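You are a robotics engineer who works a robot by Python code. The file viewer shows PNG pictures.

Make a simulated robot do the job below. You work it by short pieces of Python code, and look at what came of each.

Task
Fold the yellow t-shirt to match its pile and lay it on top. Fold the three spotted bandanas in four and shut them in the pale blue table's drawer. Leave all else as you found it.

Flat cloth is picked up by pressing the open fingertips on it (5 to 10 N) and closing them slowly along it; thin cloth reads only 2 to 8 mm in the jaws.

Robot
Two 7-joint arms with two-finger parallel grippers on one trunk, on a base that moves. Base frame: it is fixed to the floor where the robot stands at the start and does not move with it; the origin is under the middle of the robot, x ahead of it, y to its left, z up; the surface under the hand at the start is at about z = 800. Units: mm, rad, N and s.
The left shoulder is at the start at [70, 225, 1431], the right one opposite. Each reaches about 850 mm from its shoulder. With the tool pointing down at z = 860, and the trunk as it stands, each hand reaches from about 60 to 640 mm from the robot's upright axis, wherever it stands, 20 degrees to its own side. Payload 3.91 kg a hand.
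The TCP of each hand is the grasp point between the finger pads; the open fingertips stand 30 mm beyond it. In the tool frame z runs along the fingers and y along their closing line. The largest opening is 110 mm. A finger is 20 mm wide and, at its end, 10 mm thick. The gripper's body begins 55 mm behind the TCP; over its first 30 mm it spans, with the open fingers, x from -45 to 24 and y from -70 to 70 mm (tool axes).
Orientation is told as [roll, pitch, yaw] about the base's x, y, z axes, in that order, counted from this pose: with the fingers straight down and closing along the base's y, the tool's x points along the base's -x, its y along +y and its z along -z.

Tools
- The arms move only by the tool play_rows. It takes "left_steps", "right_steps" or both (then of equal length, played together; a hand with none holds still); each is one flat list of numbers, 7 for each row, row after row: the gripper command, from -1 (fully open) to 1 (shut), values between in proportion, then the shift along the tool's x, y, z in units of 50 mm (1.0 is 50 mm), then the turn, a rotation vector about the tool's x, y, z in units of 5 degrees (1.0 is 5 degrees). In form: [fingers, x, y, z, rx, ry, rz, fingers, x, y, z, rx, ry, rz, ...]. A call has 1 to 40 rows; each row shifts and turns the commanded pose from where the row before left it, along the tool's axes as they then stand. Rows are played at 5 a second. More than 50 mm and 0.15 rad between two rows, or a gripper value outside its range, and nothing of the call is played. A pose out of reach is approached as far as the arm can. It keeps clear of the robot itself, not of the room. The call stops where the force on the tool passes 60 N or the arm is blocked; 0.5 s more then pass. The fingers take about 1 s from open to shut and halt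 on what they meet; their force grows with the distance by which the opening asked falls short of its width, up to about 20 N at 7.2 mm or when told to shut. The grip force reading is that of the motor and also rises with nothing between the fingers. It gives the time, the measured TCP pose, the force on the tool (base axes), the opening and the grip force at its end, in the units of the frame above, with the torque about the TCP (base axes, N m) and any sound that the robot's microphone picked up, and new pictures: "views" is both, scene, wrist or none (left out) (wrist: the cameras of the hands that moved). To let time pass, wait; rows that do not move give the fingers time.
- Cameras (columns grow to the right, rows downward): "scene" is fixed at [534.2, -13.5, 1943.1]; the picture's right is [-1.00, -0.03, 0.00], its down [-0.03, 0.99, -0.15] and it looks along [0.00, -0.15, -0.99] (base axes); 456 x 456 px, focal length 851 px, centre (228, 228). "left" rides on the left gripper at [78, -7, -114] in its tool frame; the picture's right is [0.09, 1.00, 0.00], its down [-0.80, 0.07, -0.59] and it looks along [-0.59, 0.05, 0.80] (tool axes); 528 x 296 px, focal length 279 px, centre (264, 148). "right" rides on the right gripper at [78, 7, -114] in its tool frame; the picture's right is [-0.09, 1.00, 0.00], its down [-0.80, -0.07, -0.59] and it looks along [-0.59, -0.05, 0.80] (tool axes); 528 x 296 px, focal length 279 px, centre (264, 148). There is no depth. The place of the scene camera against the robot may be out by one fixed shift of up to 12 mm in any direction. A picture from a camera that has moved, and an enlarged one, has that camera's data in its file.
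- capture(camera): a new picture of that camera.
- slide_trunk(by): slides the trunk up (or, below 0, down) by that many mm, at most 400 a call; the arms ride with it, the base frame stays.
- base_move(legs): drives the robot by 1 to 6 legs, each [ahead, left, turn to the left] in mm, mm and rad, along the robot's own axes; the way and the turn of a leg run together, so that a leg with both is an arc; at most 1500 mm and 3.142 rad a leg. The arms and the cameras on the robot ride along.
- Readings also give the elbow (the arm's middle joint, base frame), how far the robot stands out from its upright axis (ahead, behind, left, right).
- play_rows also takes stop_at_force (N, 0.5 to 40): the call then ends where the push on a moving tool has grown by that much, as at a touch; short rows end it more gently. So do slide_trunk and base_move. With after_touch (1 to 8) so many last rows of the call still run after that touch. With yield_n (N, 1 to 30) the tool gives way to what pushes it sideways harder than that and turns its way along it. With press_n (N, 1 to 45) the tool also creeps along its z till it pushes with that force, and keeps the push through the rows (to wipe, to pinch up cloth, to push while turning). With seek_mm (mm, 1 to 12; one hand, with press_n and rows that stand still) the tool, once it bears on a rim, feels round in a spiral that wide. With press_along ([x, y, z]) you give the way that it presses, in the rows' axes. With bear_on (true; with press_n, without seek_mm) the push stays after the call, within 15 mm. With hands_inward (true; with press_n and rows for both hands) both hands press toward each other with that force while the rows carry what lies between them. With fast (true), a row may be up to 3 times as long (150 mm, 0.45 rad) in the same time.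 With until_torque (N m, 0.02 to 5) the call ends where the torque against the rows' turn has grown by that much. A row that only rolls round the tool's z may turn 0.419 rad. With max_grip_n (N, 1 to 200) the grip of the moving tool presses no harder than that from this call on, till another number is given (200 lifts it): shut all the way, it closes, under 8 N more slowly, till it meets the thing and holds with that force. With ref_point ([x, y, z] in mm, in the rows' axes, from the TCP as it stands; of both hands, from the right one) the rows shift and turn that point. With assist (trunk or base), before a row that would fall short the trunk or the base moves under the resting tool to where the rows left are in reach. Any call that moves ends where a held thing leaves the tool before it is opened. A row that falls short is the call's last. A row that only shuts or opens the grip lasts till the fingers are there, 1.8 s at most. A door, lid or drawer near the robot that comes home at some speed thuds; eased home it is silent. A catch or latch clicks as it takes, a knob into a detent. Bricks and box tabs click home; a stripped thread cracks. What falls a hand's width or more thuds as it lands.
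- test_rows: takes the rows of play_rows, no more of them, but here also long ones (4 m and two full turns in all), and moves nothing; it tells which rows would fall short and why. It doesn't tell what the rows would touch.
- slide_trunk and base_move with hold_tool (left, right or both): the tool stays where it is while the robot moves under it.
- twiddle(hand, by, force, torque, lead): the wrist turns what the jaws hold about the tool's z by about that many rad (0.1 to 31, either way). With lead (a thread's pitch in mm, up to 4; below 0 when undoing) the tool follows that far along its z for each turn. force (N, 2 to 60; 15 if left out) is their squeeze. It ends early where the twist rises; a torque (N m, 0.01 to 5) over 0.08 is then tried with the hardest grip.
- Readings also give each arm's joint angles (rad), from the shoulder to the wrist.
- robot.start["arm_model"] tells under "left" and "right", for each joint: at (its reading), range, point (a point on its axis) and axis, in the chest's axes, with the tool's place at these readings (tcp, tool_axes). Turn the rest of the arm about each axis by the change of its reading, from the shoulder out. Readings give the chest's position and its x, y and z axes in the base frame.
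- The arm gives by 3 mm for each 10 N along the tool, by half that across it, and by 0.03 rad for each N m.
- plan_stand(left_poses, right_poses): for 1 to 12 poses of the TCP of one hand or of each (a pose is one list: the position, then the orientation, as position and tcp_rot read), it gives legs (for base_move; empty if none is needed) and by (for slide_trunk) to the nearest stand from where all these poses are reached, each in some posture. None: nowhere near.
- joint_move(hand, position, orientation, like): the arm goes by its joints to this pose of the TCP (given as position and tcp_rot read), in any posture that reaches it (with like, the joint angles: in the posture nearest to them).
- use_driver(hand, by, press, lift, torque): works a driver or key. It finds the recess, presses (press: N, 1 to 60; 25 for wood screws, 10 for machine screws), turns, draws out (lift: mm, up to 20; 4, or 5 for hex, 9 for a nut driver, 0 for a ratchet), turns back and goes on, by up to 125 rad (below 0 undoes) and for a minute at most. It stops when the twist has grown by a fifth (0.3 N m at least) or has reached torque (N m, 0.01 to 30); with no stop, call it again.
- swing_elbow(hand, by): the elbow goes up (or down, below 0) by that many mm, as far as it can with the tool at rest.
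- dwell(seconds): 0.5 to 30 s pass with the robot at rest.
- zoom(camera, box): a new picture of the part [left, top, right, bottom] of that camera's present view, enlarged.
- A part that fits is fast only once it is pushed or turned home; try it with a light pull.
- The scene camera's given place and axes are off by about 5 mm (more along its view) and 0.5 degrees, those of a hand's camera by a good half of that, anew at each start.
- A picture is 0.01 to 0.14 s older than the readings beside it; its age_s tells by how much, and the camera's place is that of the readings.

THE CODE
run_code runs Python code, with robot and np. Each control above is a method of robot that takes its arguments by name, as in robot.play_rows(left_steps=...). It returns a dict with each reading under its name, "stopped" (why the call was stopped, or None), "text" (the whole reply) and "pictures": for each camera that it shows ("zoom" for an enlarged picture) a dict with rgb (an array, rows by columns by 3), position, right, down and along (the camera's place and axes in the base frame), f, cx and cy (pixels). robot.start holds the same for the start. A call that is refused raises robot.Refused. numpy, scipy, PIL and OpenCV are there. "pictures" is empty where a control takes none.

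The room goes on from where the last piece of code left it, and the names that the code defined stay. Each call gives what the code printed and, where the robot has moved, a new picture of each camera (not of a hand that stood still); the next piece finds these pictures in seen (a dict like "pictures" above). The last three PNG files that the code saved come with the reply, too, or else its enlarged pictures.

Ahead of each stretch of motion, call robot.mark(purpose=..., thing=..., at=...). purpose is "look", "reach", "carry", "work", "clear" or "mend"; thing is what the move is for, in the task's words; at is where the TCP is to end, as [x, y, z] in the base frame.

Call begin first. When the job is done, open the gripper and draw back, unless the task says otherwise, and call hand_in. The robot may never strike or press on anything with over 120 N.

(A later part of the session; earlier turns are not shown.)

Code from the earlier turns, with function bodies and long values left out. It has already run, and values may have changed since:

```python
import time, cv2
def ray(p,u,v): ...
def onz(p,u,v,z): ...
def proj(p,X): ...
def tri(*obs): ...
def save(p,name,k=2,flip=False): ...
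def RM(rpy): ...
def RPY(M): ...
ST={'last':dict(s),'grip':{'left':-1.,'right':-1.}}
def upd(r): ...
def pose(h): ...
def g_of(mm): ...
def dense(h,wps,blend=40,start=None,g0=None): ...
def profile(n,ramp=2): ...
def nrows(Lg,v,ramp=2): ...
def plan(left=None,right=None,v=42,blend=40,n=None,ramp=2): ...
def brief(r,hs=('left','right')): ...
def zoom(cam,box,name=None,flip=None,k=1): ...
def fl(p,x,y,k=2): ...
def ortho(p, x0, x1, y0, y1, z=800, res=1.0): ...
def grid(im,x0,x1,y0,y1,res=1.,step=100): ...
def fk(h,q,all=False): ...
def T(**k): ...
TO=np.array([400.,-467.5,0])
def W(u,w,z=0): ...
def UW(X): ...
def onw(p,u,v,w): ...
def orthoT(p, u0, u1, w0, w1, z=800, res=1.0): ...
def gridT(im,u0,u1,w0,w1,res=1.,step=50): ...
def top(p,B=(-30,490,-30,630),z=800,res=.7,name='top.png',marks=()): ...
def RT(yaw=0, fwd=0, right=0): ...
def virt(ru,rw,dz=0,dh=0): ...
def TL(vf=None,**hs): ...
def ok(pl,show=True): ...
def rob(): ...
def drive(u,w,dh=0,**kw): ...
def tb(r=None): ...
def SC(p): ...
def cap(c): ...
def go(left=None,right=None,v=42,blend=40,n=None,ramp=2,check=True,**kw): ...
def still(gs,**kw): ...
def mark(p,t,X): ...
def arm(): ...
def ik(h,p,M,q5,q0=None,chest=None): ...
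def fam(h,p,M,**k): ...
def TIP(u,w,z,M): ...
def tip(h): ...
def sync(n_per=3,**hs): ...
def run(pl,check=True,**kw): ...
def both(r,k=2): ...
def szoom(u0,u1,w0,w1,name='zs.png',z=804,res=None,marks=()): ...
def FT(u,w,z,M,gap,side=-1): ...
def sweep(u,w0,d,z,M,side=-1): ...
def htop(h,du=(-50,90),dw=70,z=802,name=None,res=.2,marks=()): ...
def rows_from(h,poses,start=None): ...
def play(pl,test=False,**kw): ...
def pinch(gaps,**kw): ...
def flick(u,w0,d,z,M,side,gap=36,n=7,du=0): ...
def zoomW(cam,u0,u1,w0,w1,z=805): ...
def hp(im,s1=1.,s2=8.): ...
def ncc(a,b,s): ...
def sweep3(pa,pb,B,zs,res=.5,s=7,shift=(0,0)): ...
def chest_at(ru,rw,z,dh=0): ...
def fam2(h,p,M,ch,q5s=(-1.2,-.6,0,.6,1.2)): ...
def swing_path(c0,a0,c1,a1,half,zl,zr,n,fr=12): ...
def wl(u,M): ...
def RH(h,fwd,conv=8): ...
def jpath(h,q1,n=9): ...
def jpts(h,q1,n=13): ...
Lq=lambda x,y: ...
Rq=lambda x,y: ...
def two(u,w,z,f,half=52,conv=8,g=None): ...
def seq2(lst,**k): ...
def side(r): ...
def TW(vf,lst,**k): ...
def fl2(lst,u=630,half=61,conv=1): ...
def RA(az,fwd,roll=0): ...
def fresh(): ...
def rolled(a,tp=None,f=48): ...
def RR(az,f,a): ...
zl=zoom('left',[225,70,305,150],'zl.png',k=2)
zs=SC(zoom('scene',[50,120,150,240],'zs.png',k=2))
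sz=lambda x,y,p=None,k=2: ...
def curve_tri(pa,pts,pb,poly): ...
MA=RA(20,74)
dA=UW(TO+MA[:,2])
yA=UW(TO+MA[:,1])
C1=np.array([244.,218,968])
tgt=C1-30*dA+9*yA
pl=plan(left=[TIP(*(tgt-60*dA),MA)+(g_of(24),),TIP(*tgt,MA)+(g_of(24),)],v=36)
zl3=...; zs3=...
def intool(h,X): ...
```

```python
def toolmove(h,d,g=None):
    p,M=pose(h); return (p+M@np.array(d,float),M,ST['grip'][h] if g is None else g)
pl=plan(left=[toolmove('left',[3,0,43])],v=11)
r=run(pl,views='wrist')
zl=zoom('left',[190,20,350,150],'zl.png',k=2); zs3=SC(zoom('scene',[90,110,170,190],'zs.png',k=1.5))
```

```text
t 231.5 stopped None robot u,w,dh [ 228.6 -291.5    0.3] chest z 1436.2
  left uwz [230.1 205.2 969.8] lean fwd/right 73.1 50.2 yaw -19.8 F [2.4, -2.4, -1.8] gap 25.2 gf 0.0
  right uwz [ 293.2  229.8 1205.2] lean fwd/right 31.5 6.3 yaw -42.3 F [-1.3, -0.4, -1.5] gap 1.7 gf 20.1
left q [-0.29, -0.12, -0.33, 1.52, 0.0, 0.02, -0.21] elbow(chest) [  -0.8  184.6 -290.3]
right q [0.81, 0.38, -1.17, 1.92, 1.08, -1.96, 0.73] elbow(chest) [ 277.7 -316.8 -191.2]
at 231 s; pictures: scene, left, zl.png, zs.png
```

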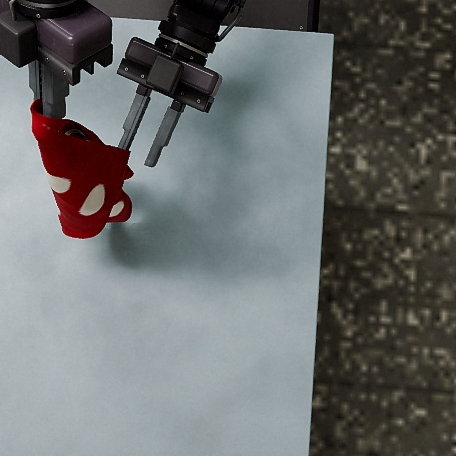

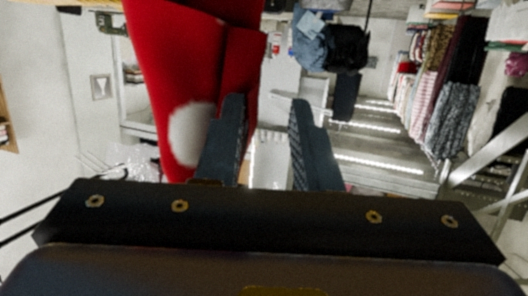

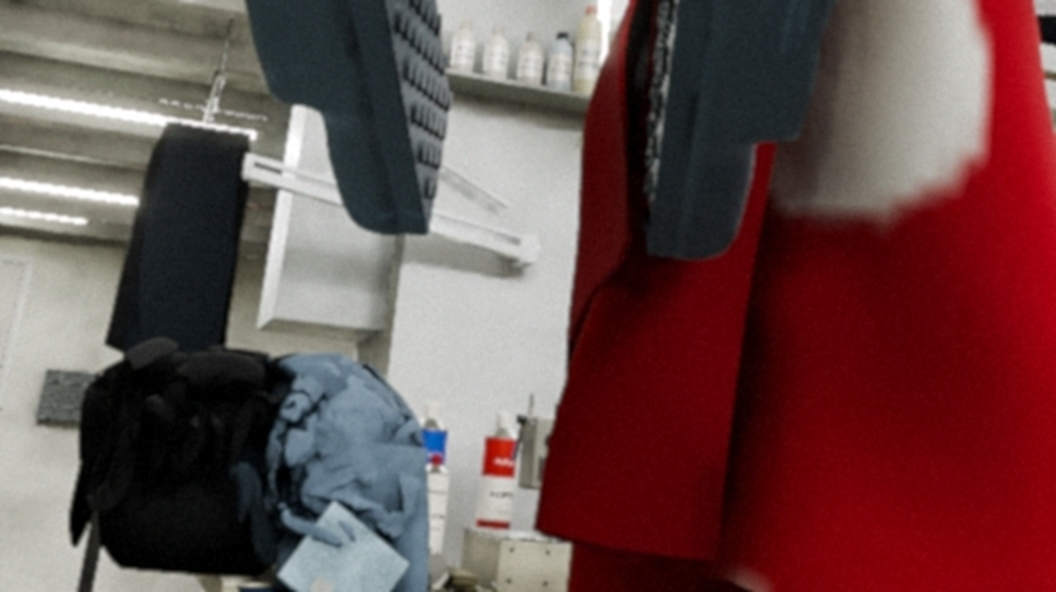

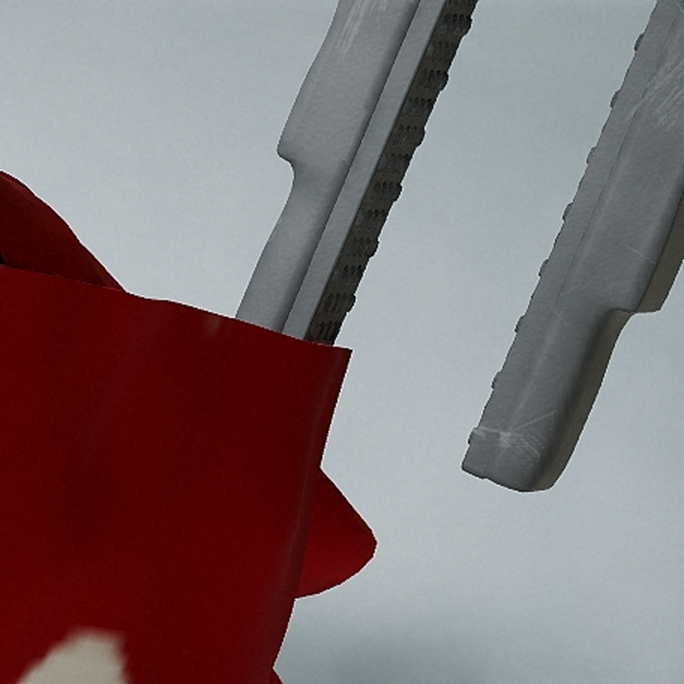

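```python
pl={'left':[toolmove('left',[0,-1,3],g_of(24)),toolmove('left',[0,-3,5],g_of(14)),toolmove('left',[0,-5,6],1),toolmove('left',[0,-6,6],1),toolmove('left',[0,-6,6],1)]}
r=run(pl,views='wrist'); both(r); print(np.linalg.norm(tip('left')-tip('right')))
```

```text
t 232.5 stopped None robot u,w,dh [ 228.6 -291.5    0.3] chest z 1436.2
  left uwz [237.6 208.7 967.8] lean fwd/right 72.9 49.8 yaw -19.8 F [0.7, -1.6, -1.6] gap 1.7 gf 19.5
  right uwz [ 293.   229.4 1205.2] lean fwd/right 31.5 6.3 yaw -42.3 F [-1.7, 0.2, -1.5] gap 1.7 gf 19.9
left q [-0.28, -0.13, -0.34, 1.49, 0.01, 0.02, -0.22] elbow(chest) [   4.5  179.8 -290.3]
right q [0.81, 0.38, -1.17, 1.92, 1.08, -1.96, 0.73] elbow(chest) [ 277.8 -316.9 -191.2]
225.65929030426227
at 233 s; pictures: scene, left, l.png
```

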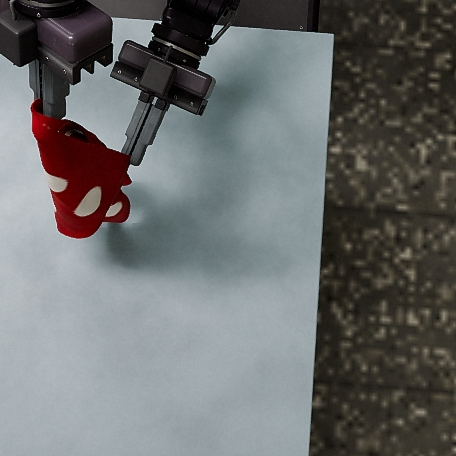

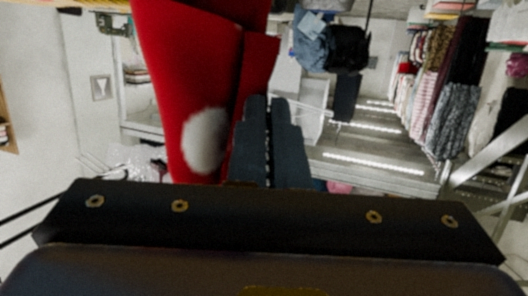

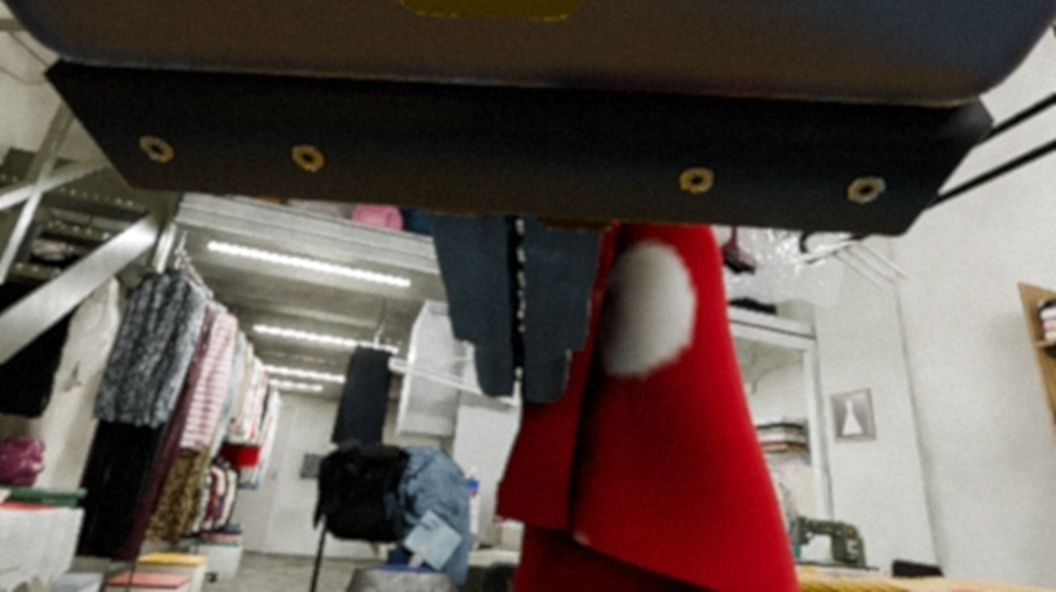

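```python
Lw=[TIP(190,215,1015,RA(35,55)),TIP(145,205,1075,RT(-65,36)),TIP(110,200,1105,RT(-90,28))]
Rw=[TIP(305,240,1180,RR(8,40,85)),TIP(328,225,1150,RR(4,36,42)),TIP(348,200,1105,RR(0,28,0))]
pl=sync(6.5,left=Lw,right=Rw)
print(max(np.linalg.norm((a[0]+30*a[1][:,2])-(b[0]+30*b[1][:,2])) for a,b in zip(pl['left'],pl['right'])))
if ok(pl):
    mark('work','spread the red bandana',Rw[-1][0])
    r=run(pl,views='wrist'); both(r); save(cap('scene'),'s.png',2)
```

```text
237.99999999999997
    22 rows: right hand would fall short: row 14, 15, 16, 17, 18, 19, 20, 21, 22 (row 14: the arm would meet the robot's body; short by 4.0 mm and 0.052 rad; another posture of the arm reaches the last pose)
at 233 s; pictures: scene
```

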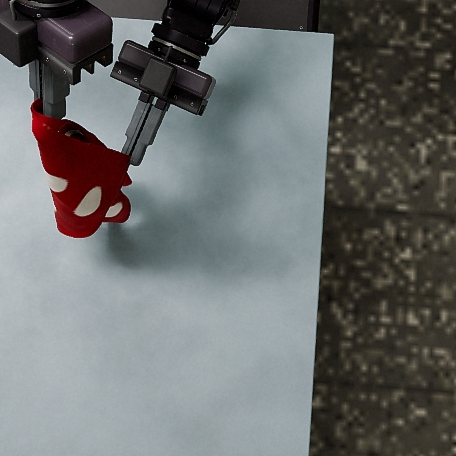

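```python
for f1,f2,f3 in ((46,46,34),(50,50,38),(52,54,42)):
    Lw=[TIP(190,215,1015,RA(35,58)),TIP(145,210,1075,RT(-65,44)),TIP(110,210,1105,RT(-90,f3))]
    Rw=[TIP(305,245,1178,RR(8,f1,85)),TIP(328,235,1145,RR(4,f2,42)),TIP(348,210,1105,RR(0,f3,0))]
    pl=sync(6.8,left=Lw,right=Rw)
    if ok(pl):
        mark('work','spread the red bandana',Rw[-1][0])
        r=run(pl,views='wrist'); both(r); save(cap('scene'),'s.png',2); break
```

```text
22 rows: every row is in reach
t 237.7 stopped None robot u,w,dh [ 228.6 -291.5    0.3] chest z 1436.2
  left uwz [ 109.5  192.7 1130.1] lean fwd/right 34.1 0.2 yaw -90.0 F [1.1, -0.2, 0.4] gap 1.7 gf 19.8
  right uwz [ 347.2  193.  1130. ] lean fwd/right 34.2 0.1 yaw 90.1 F [0.0, 0.7, -1.5] gap 1.7 gf 20.3
left q [0.04, 0.33, -0.49, 2.16, 0.08, -1.52, -1.06] elbow(chest) [  96.2  313.1 -285. ]
right q [0.06, 0.35, -0.54, 2.15, 0.16, -1.52, -1.1] elbow(chest) [ 102.3 -318.4 -282.9]
at 239 s; pictures: scene, right, left, l.png, r.png, s.png
```

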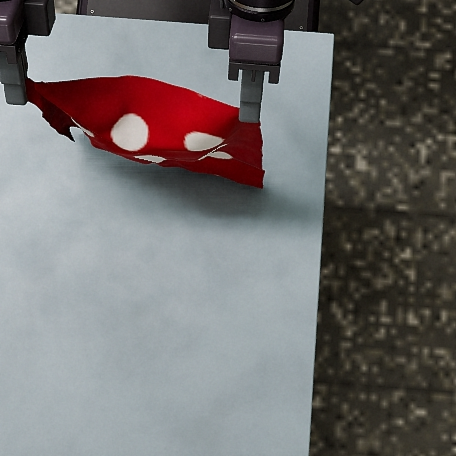

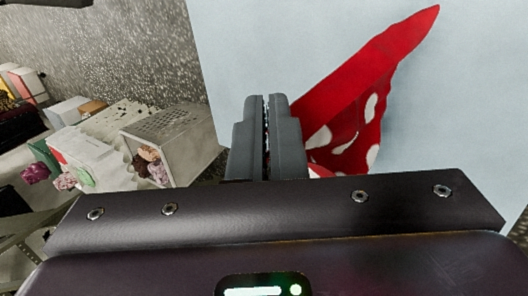

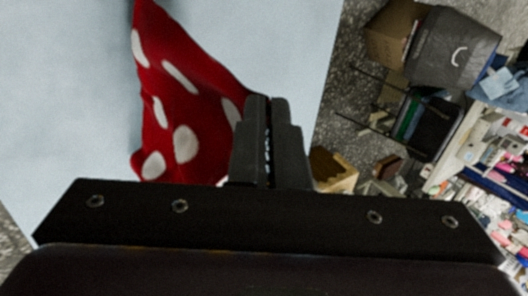

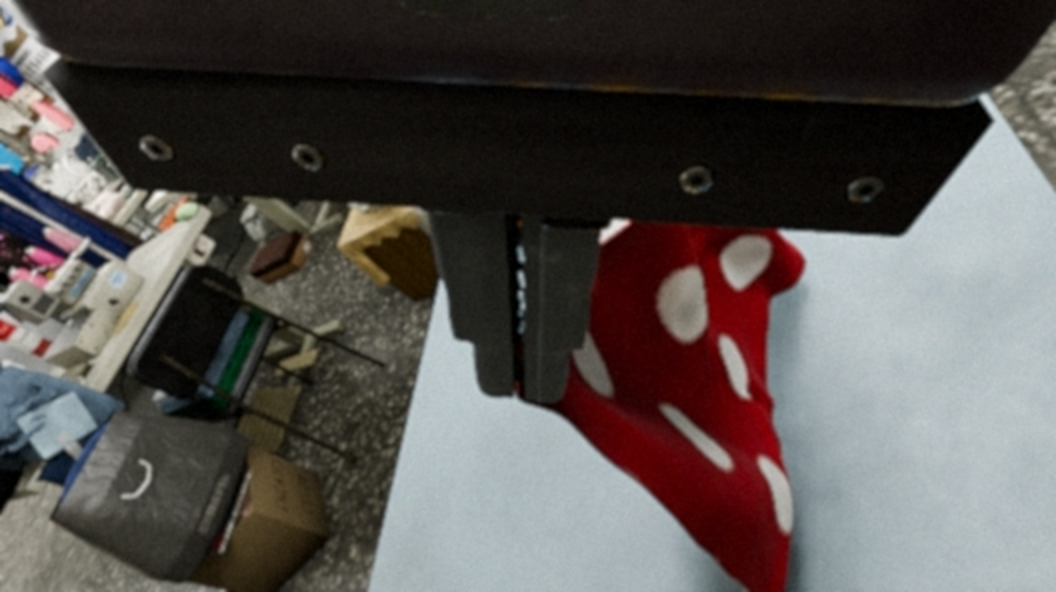

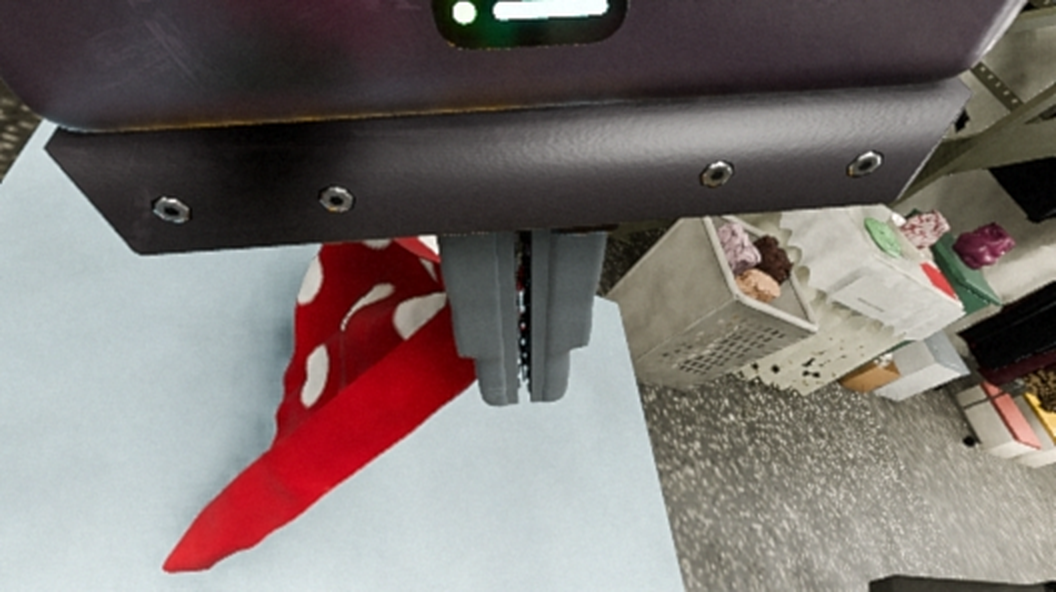

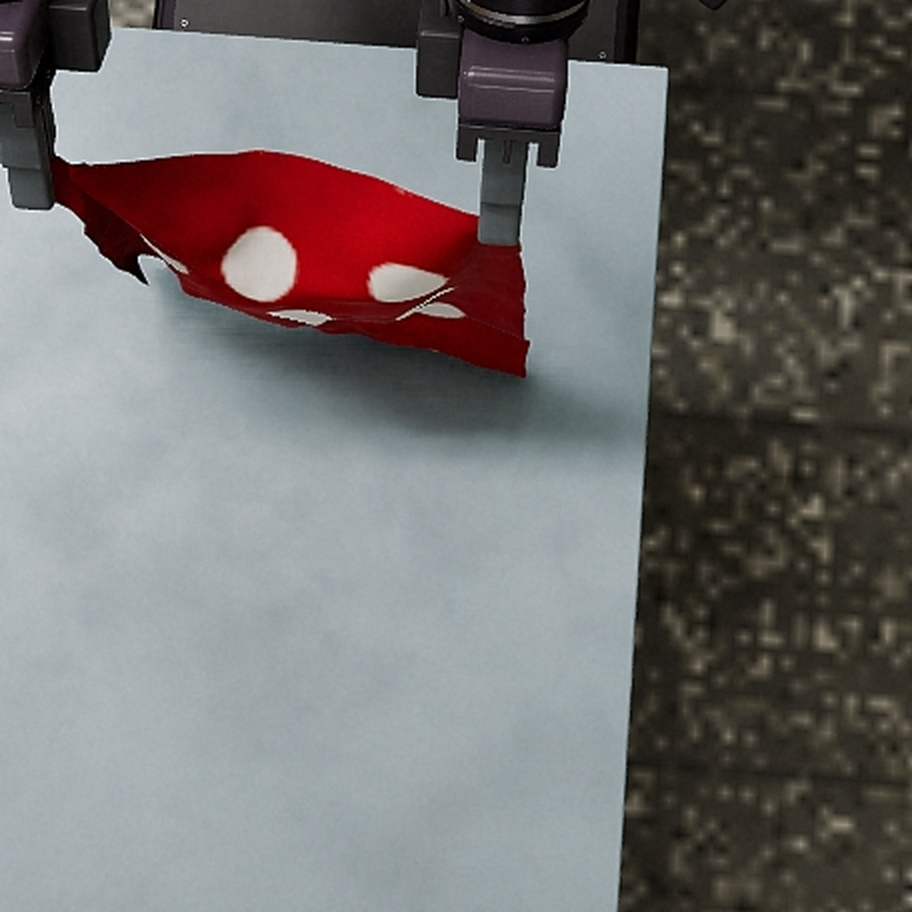

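```python
r=go(left=[TIP(98,210,1105,RT(-90,30))],right=[TIP(358,210,1105,RT(90,30))],v=8,views='wrist')
time.sleep(1)
zs=SC(zoom('scene',[0,50,290,230],'zs.png',k=2)); zr=zoom('right',[250,0,470,190],'zr.png',k=2); zl=zoom('left',[100,0,300,190],'zl.png',k=2)
```

```text
t 240.9 stopped None robot u,w,dh [ 228.6 -291.5    0.3] chest z 1436.2
  left uwz [  98.1  194.6 1131.1] lean fwd/right 30.2 -0.3 yaw -90.0 F [0.5, -0.8, 0.7] gap 1.7 gf 19.6
  right uwz [ 358.   195.5 1131.2] lean fwd/right 29.8 -0.2 yaw 90.0 F [-2.1, -0.5, -1.8] gap 1.7 gf 20.6
at 241 s; pictures: scene, right, left, zs.png, zr.png, zl.png
```

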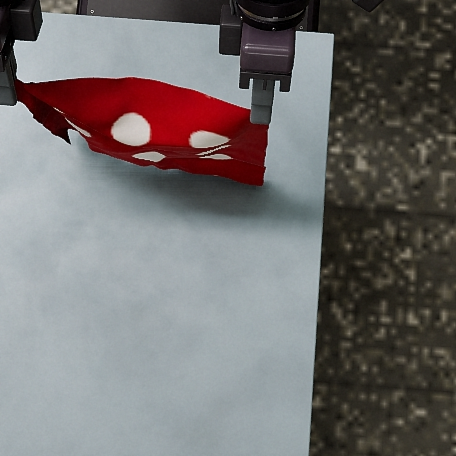

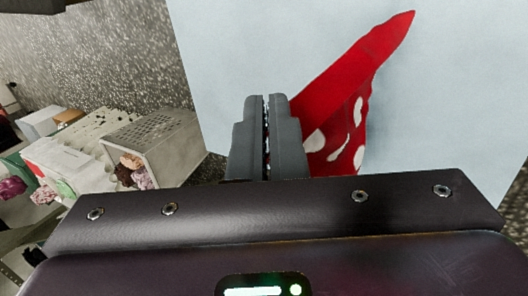

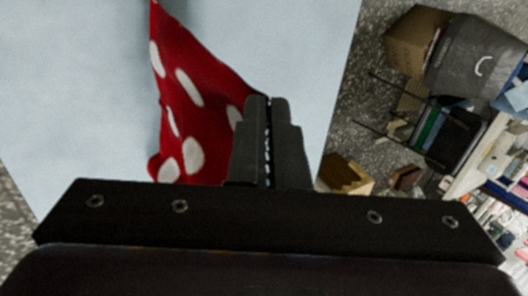

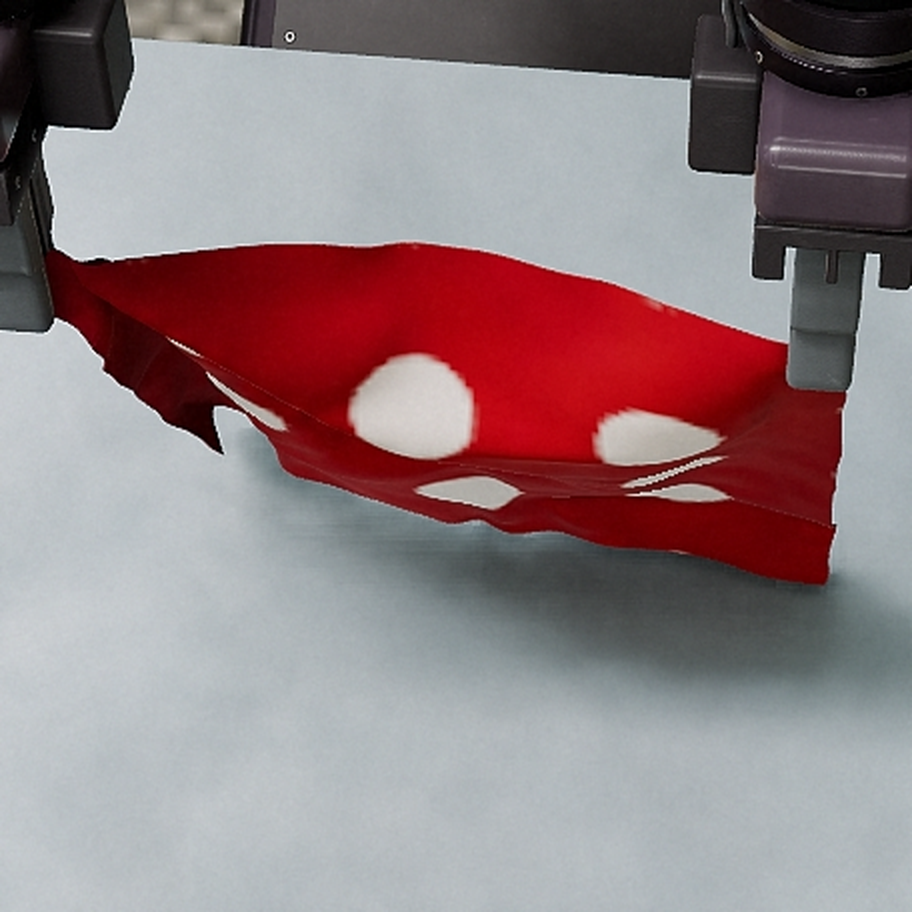

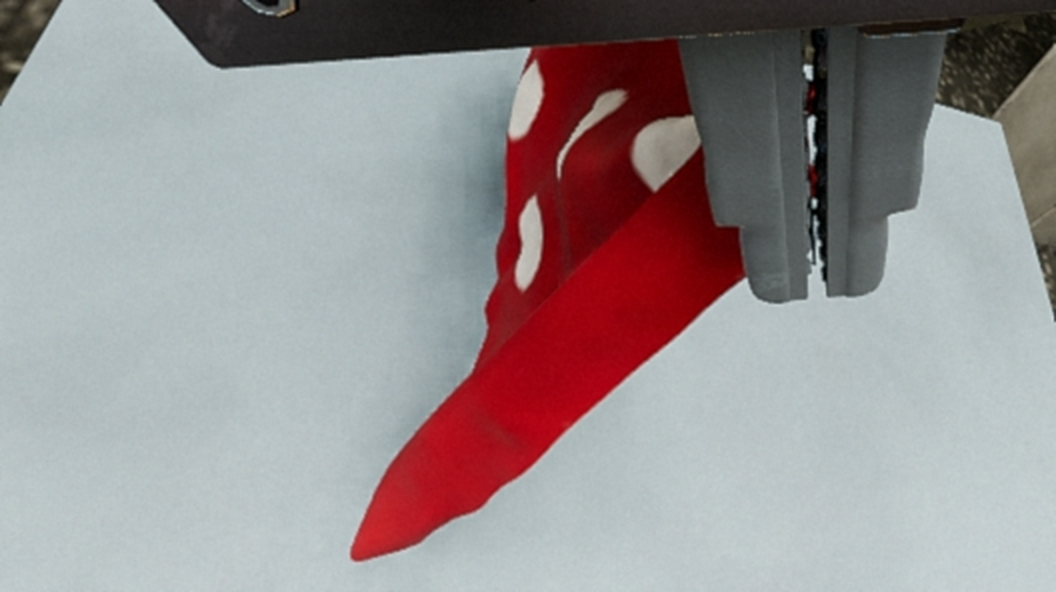

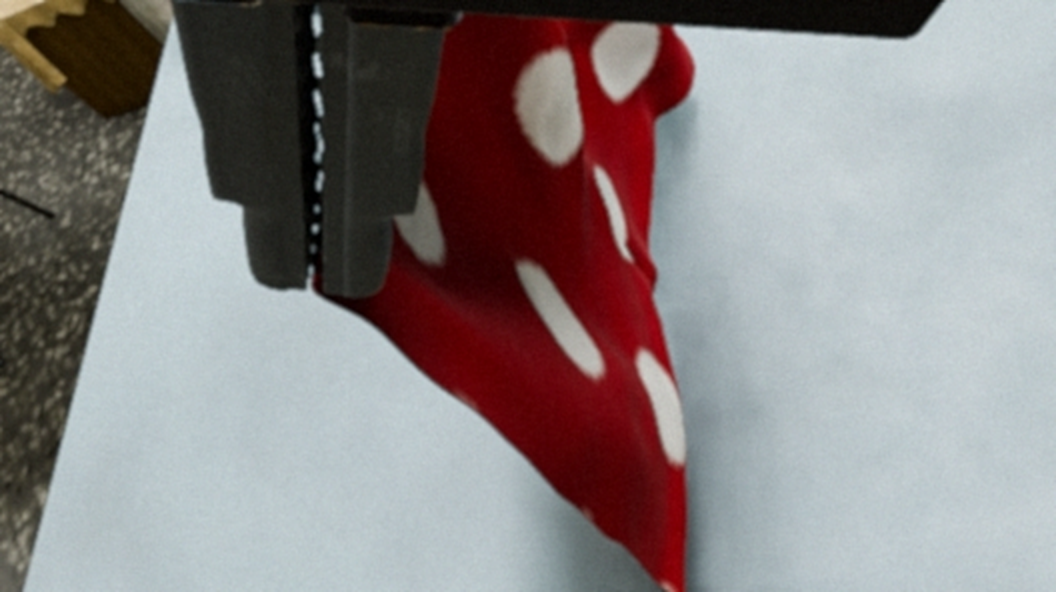

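```python
tb(); arm()
save(cap('scene'),'s.png',2,False)
save(cap('left'),'l.png',2,True); save(cap('right'),'r.png',2,True)
```

```text
t 240.9 stopped None robot u,w,dh [ 228.6 -291.5    0.3] chest z 1436.2
  left uwz [  98.1  194.6 1131.1] lean fwd/right 30.2 -0.3 yaw -90.0 F [0.5, -0.8, 0.7] gap 1.7 gf 19.6
  right uwz [ 358.   195.5 1131.2] lean fwd/right 29.8 -0.2 yaw 90.0 F [-2.1, -0.5, -1.8] gap 1.7 gf 20.6
left q [0.03, 0.24, -0.4, 2.14, 0.05, -1.59, -1.16] elbow(chest) [  95.3  289.  -291.9]
right q [0.04, 0.24, -0.43, 2.13, 0.13, -1.6, -1.22] elbow(chest) [  97.6 -287.7 -291.9]
at 241 s; pictures: s.png, l.png, r.png
```

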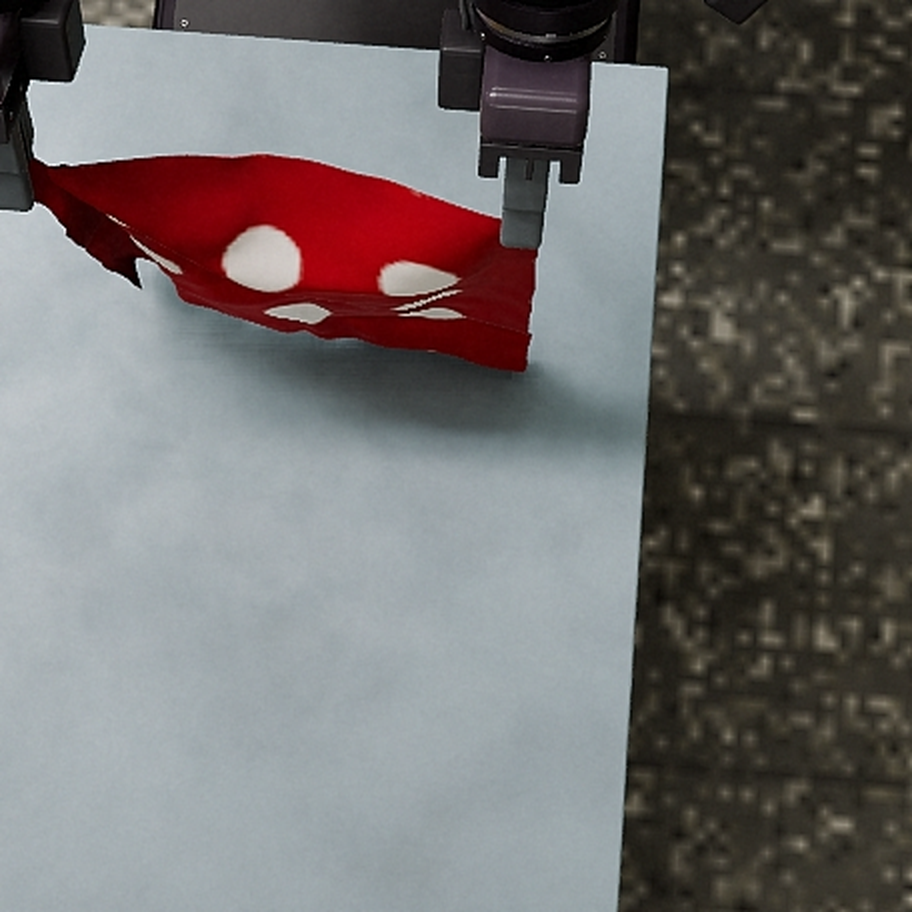

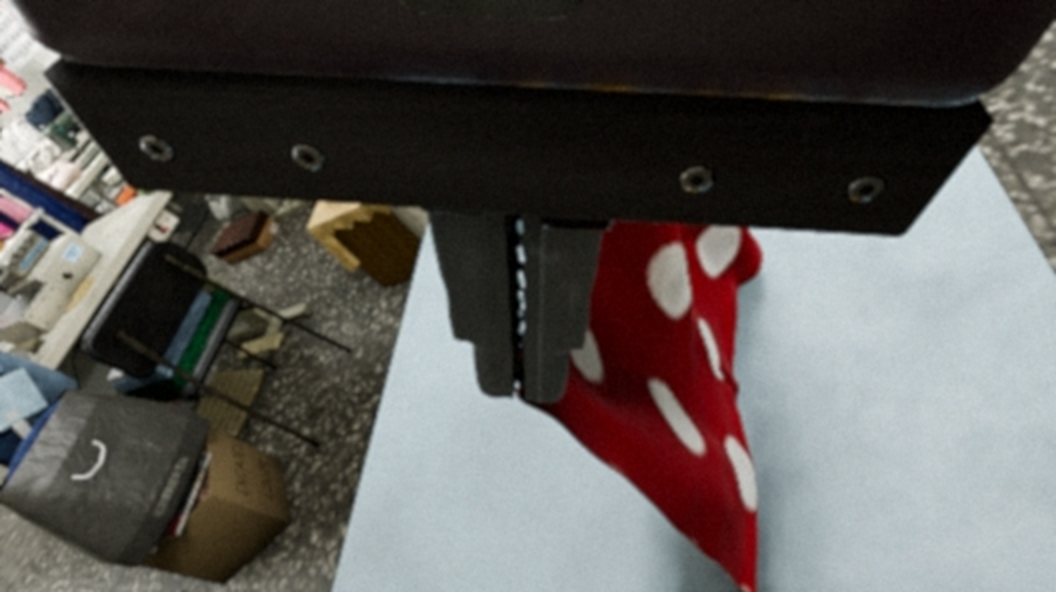

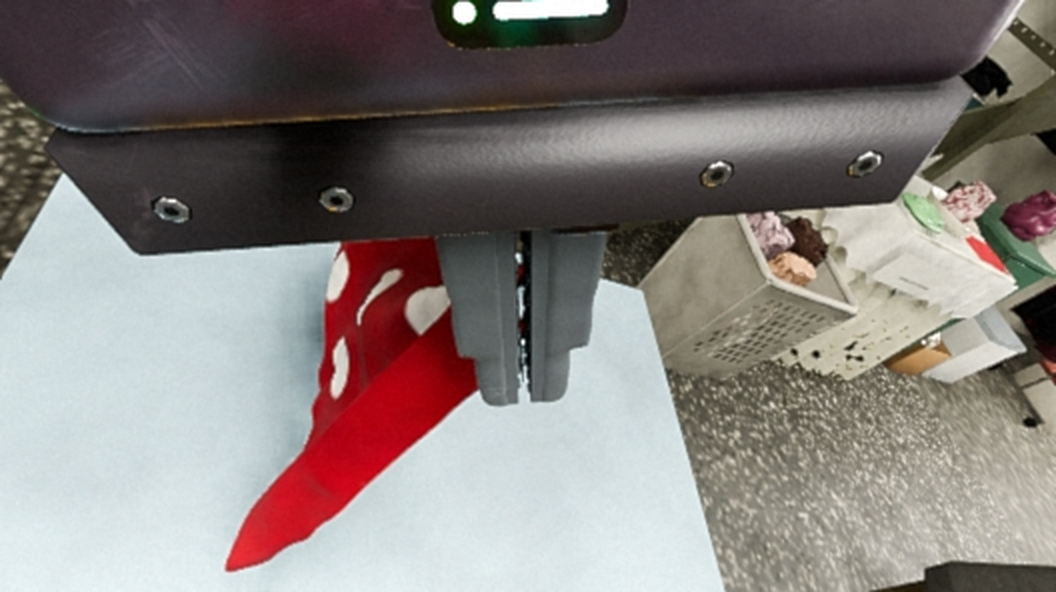

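```python
zs=SC(zoom('scene',[0,50,150,200],'z1.png',k=2))
print(zs['rgb'].shape)
pr=cap('right'); pl_=cap('left'); ps=cap('scene')
X,e=tri((ps,138/2,285/2),fl(pr,229,570)); print('right bottom corner',UW(X),e)
X,e=tri((ps,526/2,371/2),fl(pl_,752,595)); print('left bottom corner',UW(X),e)
for px in [(180,295),(240,315),(310,336),(400,349),(480,364),(526,371)]:
    print(px,UW(onz(ps,px[0]/2,px[1]/2,825)))
```

```text
(456, 456, 3)
right bottom corner [351.8 173.  797.3] [6.068913272914262, 6.068913272914299]
left bottom corner [ 86.8 216.1 804.2] [3.5812445186360087, 3.58124451863596]
(180, 295) [320.5 189.1 825. ]
(240, 315) [278.8 199.5 825. ]
(310, 336) [230.5 210.  825. ]
(400, 349) [169.5 213.9 825. ]
(480, 364) [115.2 219.7 825. ]
(526, 371) [ 84.1 222.  825. ]
at 241 s; pictures: z1.png
```

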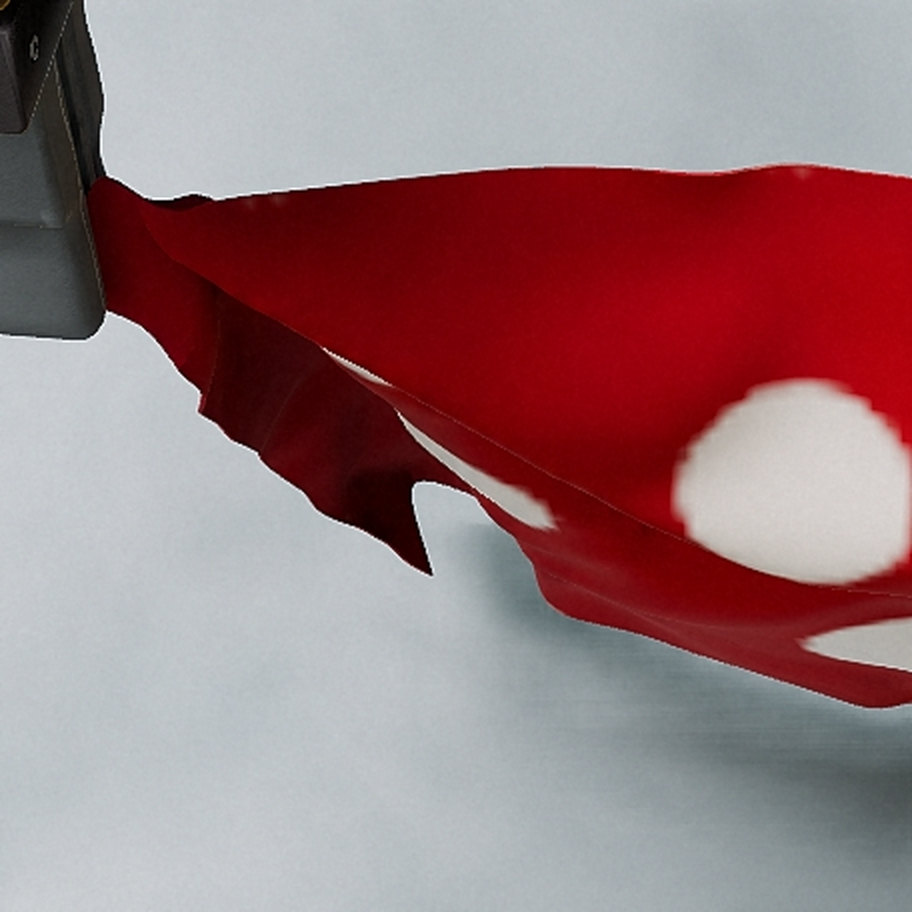

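```python
ML=RT(-90,12,0); MR=RT(90,12,16)
L=[TIP(92,175,1112,ML)]; R=[TIP(364,175,1112,MR)]
mark('work','red spotted bandana',R[-1][0])
pl=plan(left=L,right=R,v=30); r=run(pl,views='both'); both(r)
zoom('scene',[0,0,300,220],'z1.png',k=2);
```

```text
t 243.0 stopped None robot u,w,dh [ 228.6 -291.5    0.3] chest z 1436.4
  left uwz [  92.1  169.1 1141.8] lean fwd/right 12.0 -0.1 yaw -90.2 F [0.7, 1.8, 0.8] gap 1.7 gf 19.9
  right uwz [ 357.3  172.4 1136.7] lean fwd/right 14.9 13.9 yaw 86.7 F [-1.0, 1.6, -1.5] gap 1.7 gf 19.9
left q [0.11, 0.05, -0.29, 2.09, 0.04, -1.97, -1.32] elbow(chest) [ 118.8  234.3 -295. ]
right q [0.26, 0.26, -0.58, 2.03, 0.05, -2.01, -1.04] elbow(chest) [ 157.5 -292.4 -277.9]
at 244 s; pictures: scene, right, left, l.png, r.png, z1.png
```

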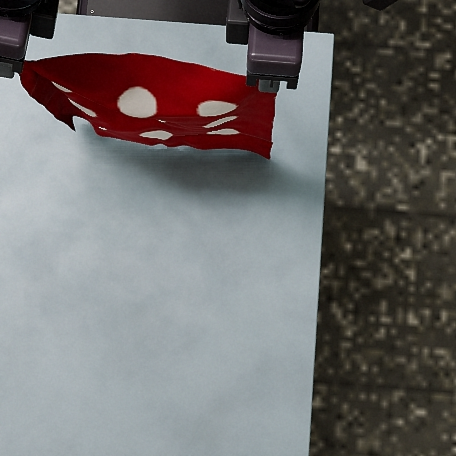

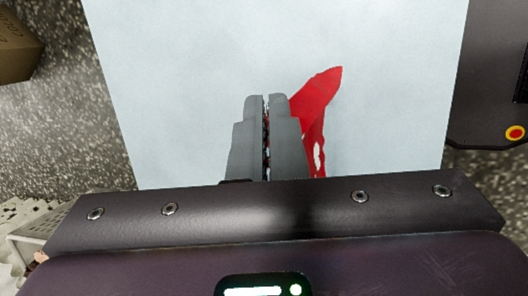

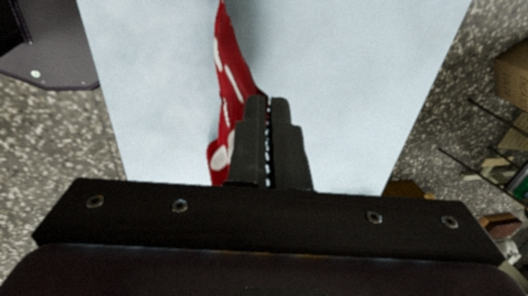

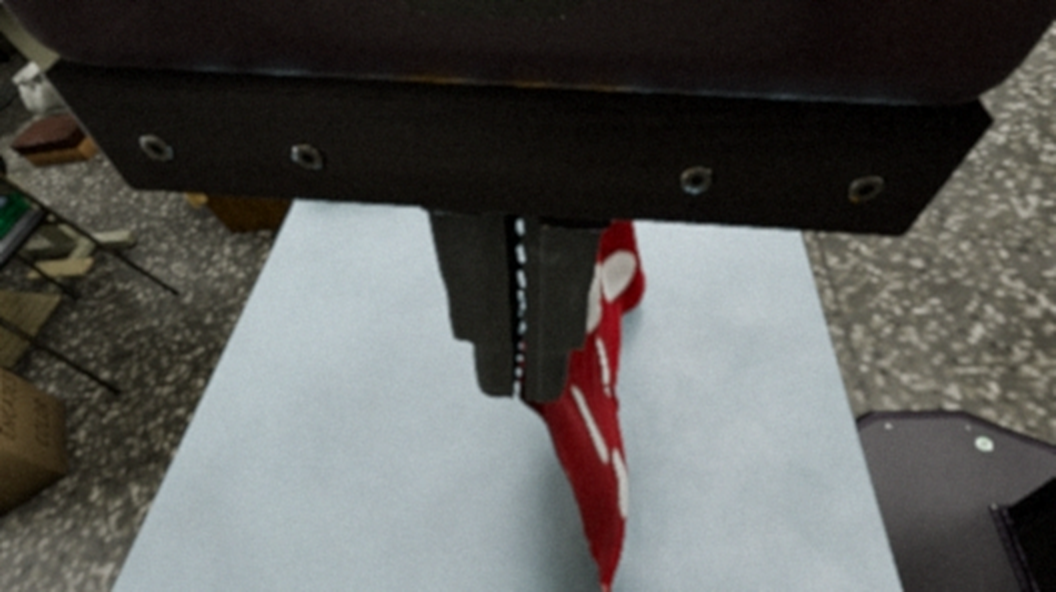

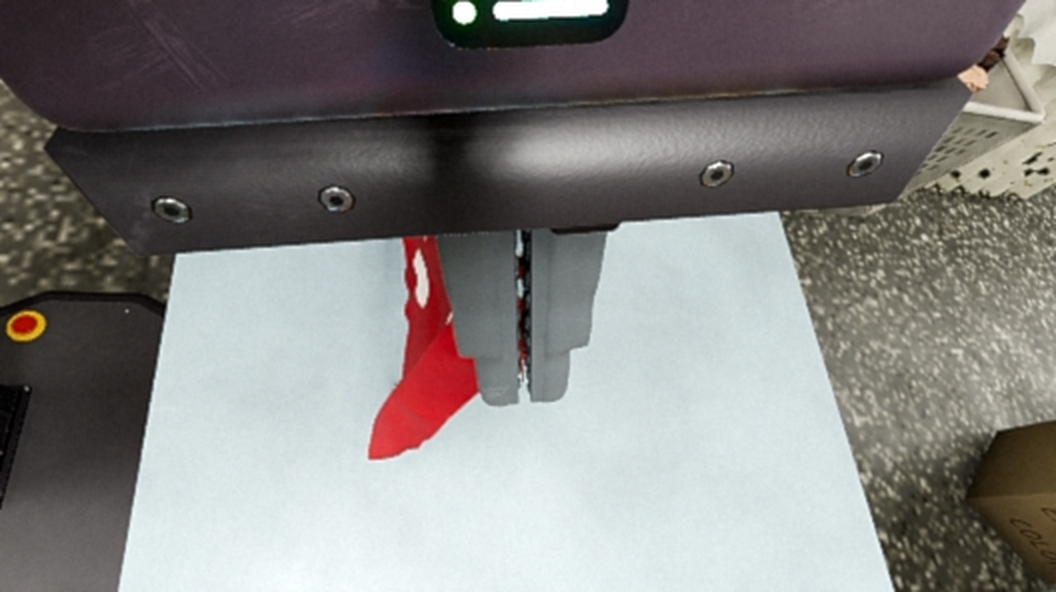

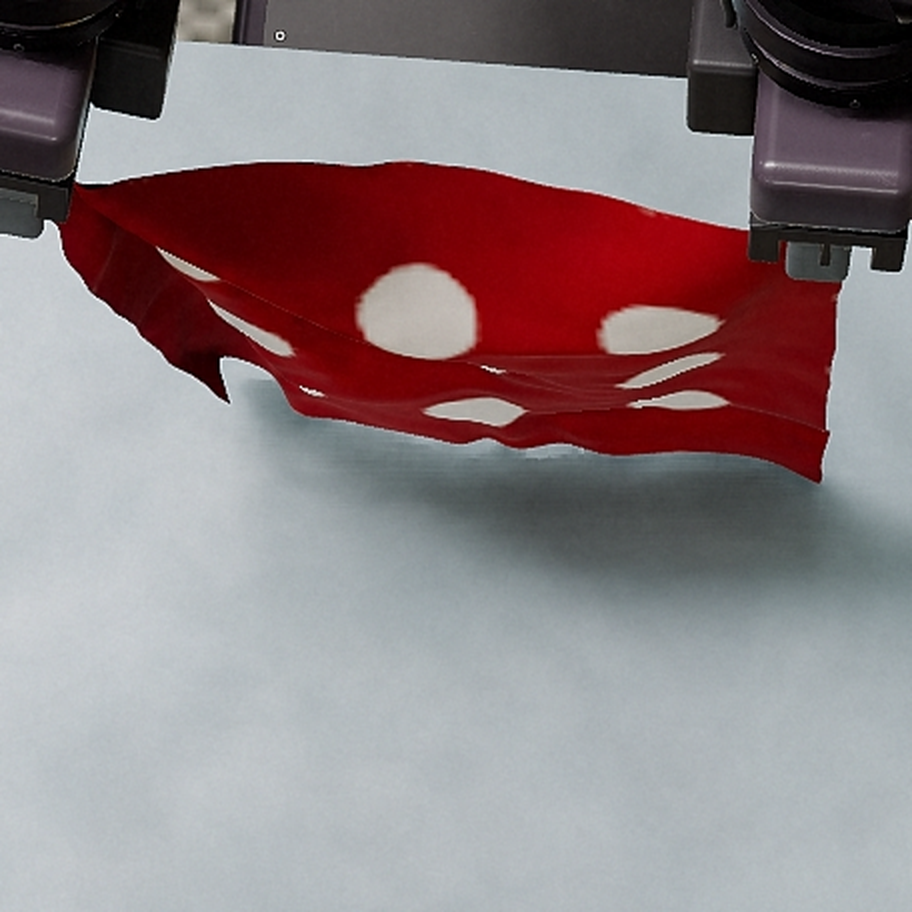

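```python
ML=RT(-90,26,0); MR=RT(90,26,22)
L=[TIP(85,180,1135,ML)]; R=[TIP(372,180,1135,MR)]
mark('carry','red spotted bandana',R[-1][0])
pl=plan(left=L,right=R,v=30); r=run(pl,views='both'); both(r)
zoom('scene',[0,0,300,220],'z1.png',k=2);
```

```text
4 rows: right hand would fall short: row 3 (row 3: joint 6 at its end (1 is at the shoulder); short by 5.0 mm and 0.035 rad; another posture of the arm reaches the last pose)
Traceback (most recent call last):
  File "code112", line 4, in <module>
    pl=plan(left=L,right=R,v=30); r=run(pl,views='both'); both(r)
                                    ~~~^^^^^^^^^^^^^^^^^
  File "code28", line 17, in run
    if check and not ok(pl,False): ok(pl); raise RuntimeError('not in reach')
                                           ^^^^^^^^^^^^^^^^^^^^^^^^^^^^^^^^^^
RuntimeError: not in reach
at 244 s; pictures: scene
```

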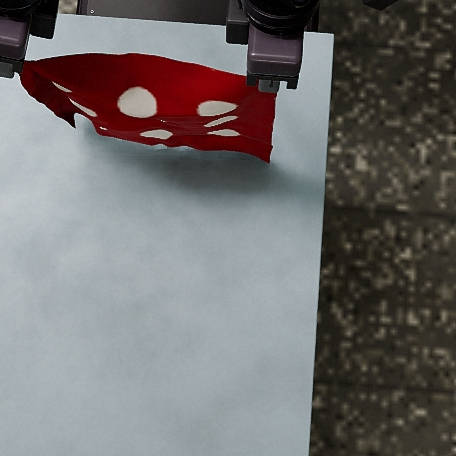

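```python
ML=RT(-90,30,0); MR=RT(90,32,16)
L=[TIP(85,185,1132,ML)]; R=[TIP(372,185,1132,MR)]
mark('carry','red spotted bandana',R[-1][0])
pl=plan(left=L,right=R,v=30); r=run(pl,views='both'); both(r)
zoom('scene',[0,0,300,220],'z1.png',k=2);
```

```text
t 246.2 stopped None robot u,w,dh [ 228.6 -291.5    0.3] chest z 1436.4
  left uwz [  85.   169.9 1157.6] lean fwd/right 29.7 -0.0 yaw -89.7 F [0.8, -0.9, -0.1] gap 1.7 gf 20.2
  right uwz [ 364.   170.2 1156.7] lean fwd/right 31.9 18.7 yaw 81.6 F [-0.7, -1.1, -2.6] gap 1.7 gf 20.2
left q [-0.02, 0.22, -0.34, 2.26, 0.03, -1.68, -1.19] elbow(chest) [  78.5  284.4 -294.2]
right q [0.32, 0.52, -0.77, 2.18, 0.01, -1.86, -0.72] elbow(chest) [ 165.3 -361.  -248.9]
at 247 s; pictures: scene, right, left, l.png, r.png, z1.png
```

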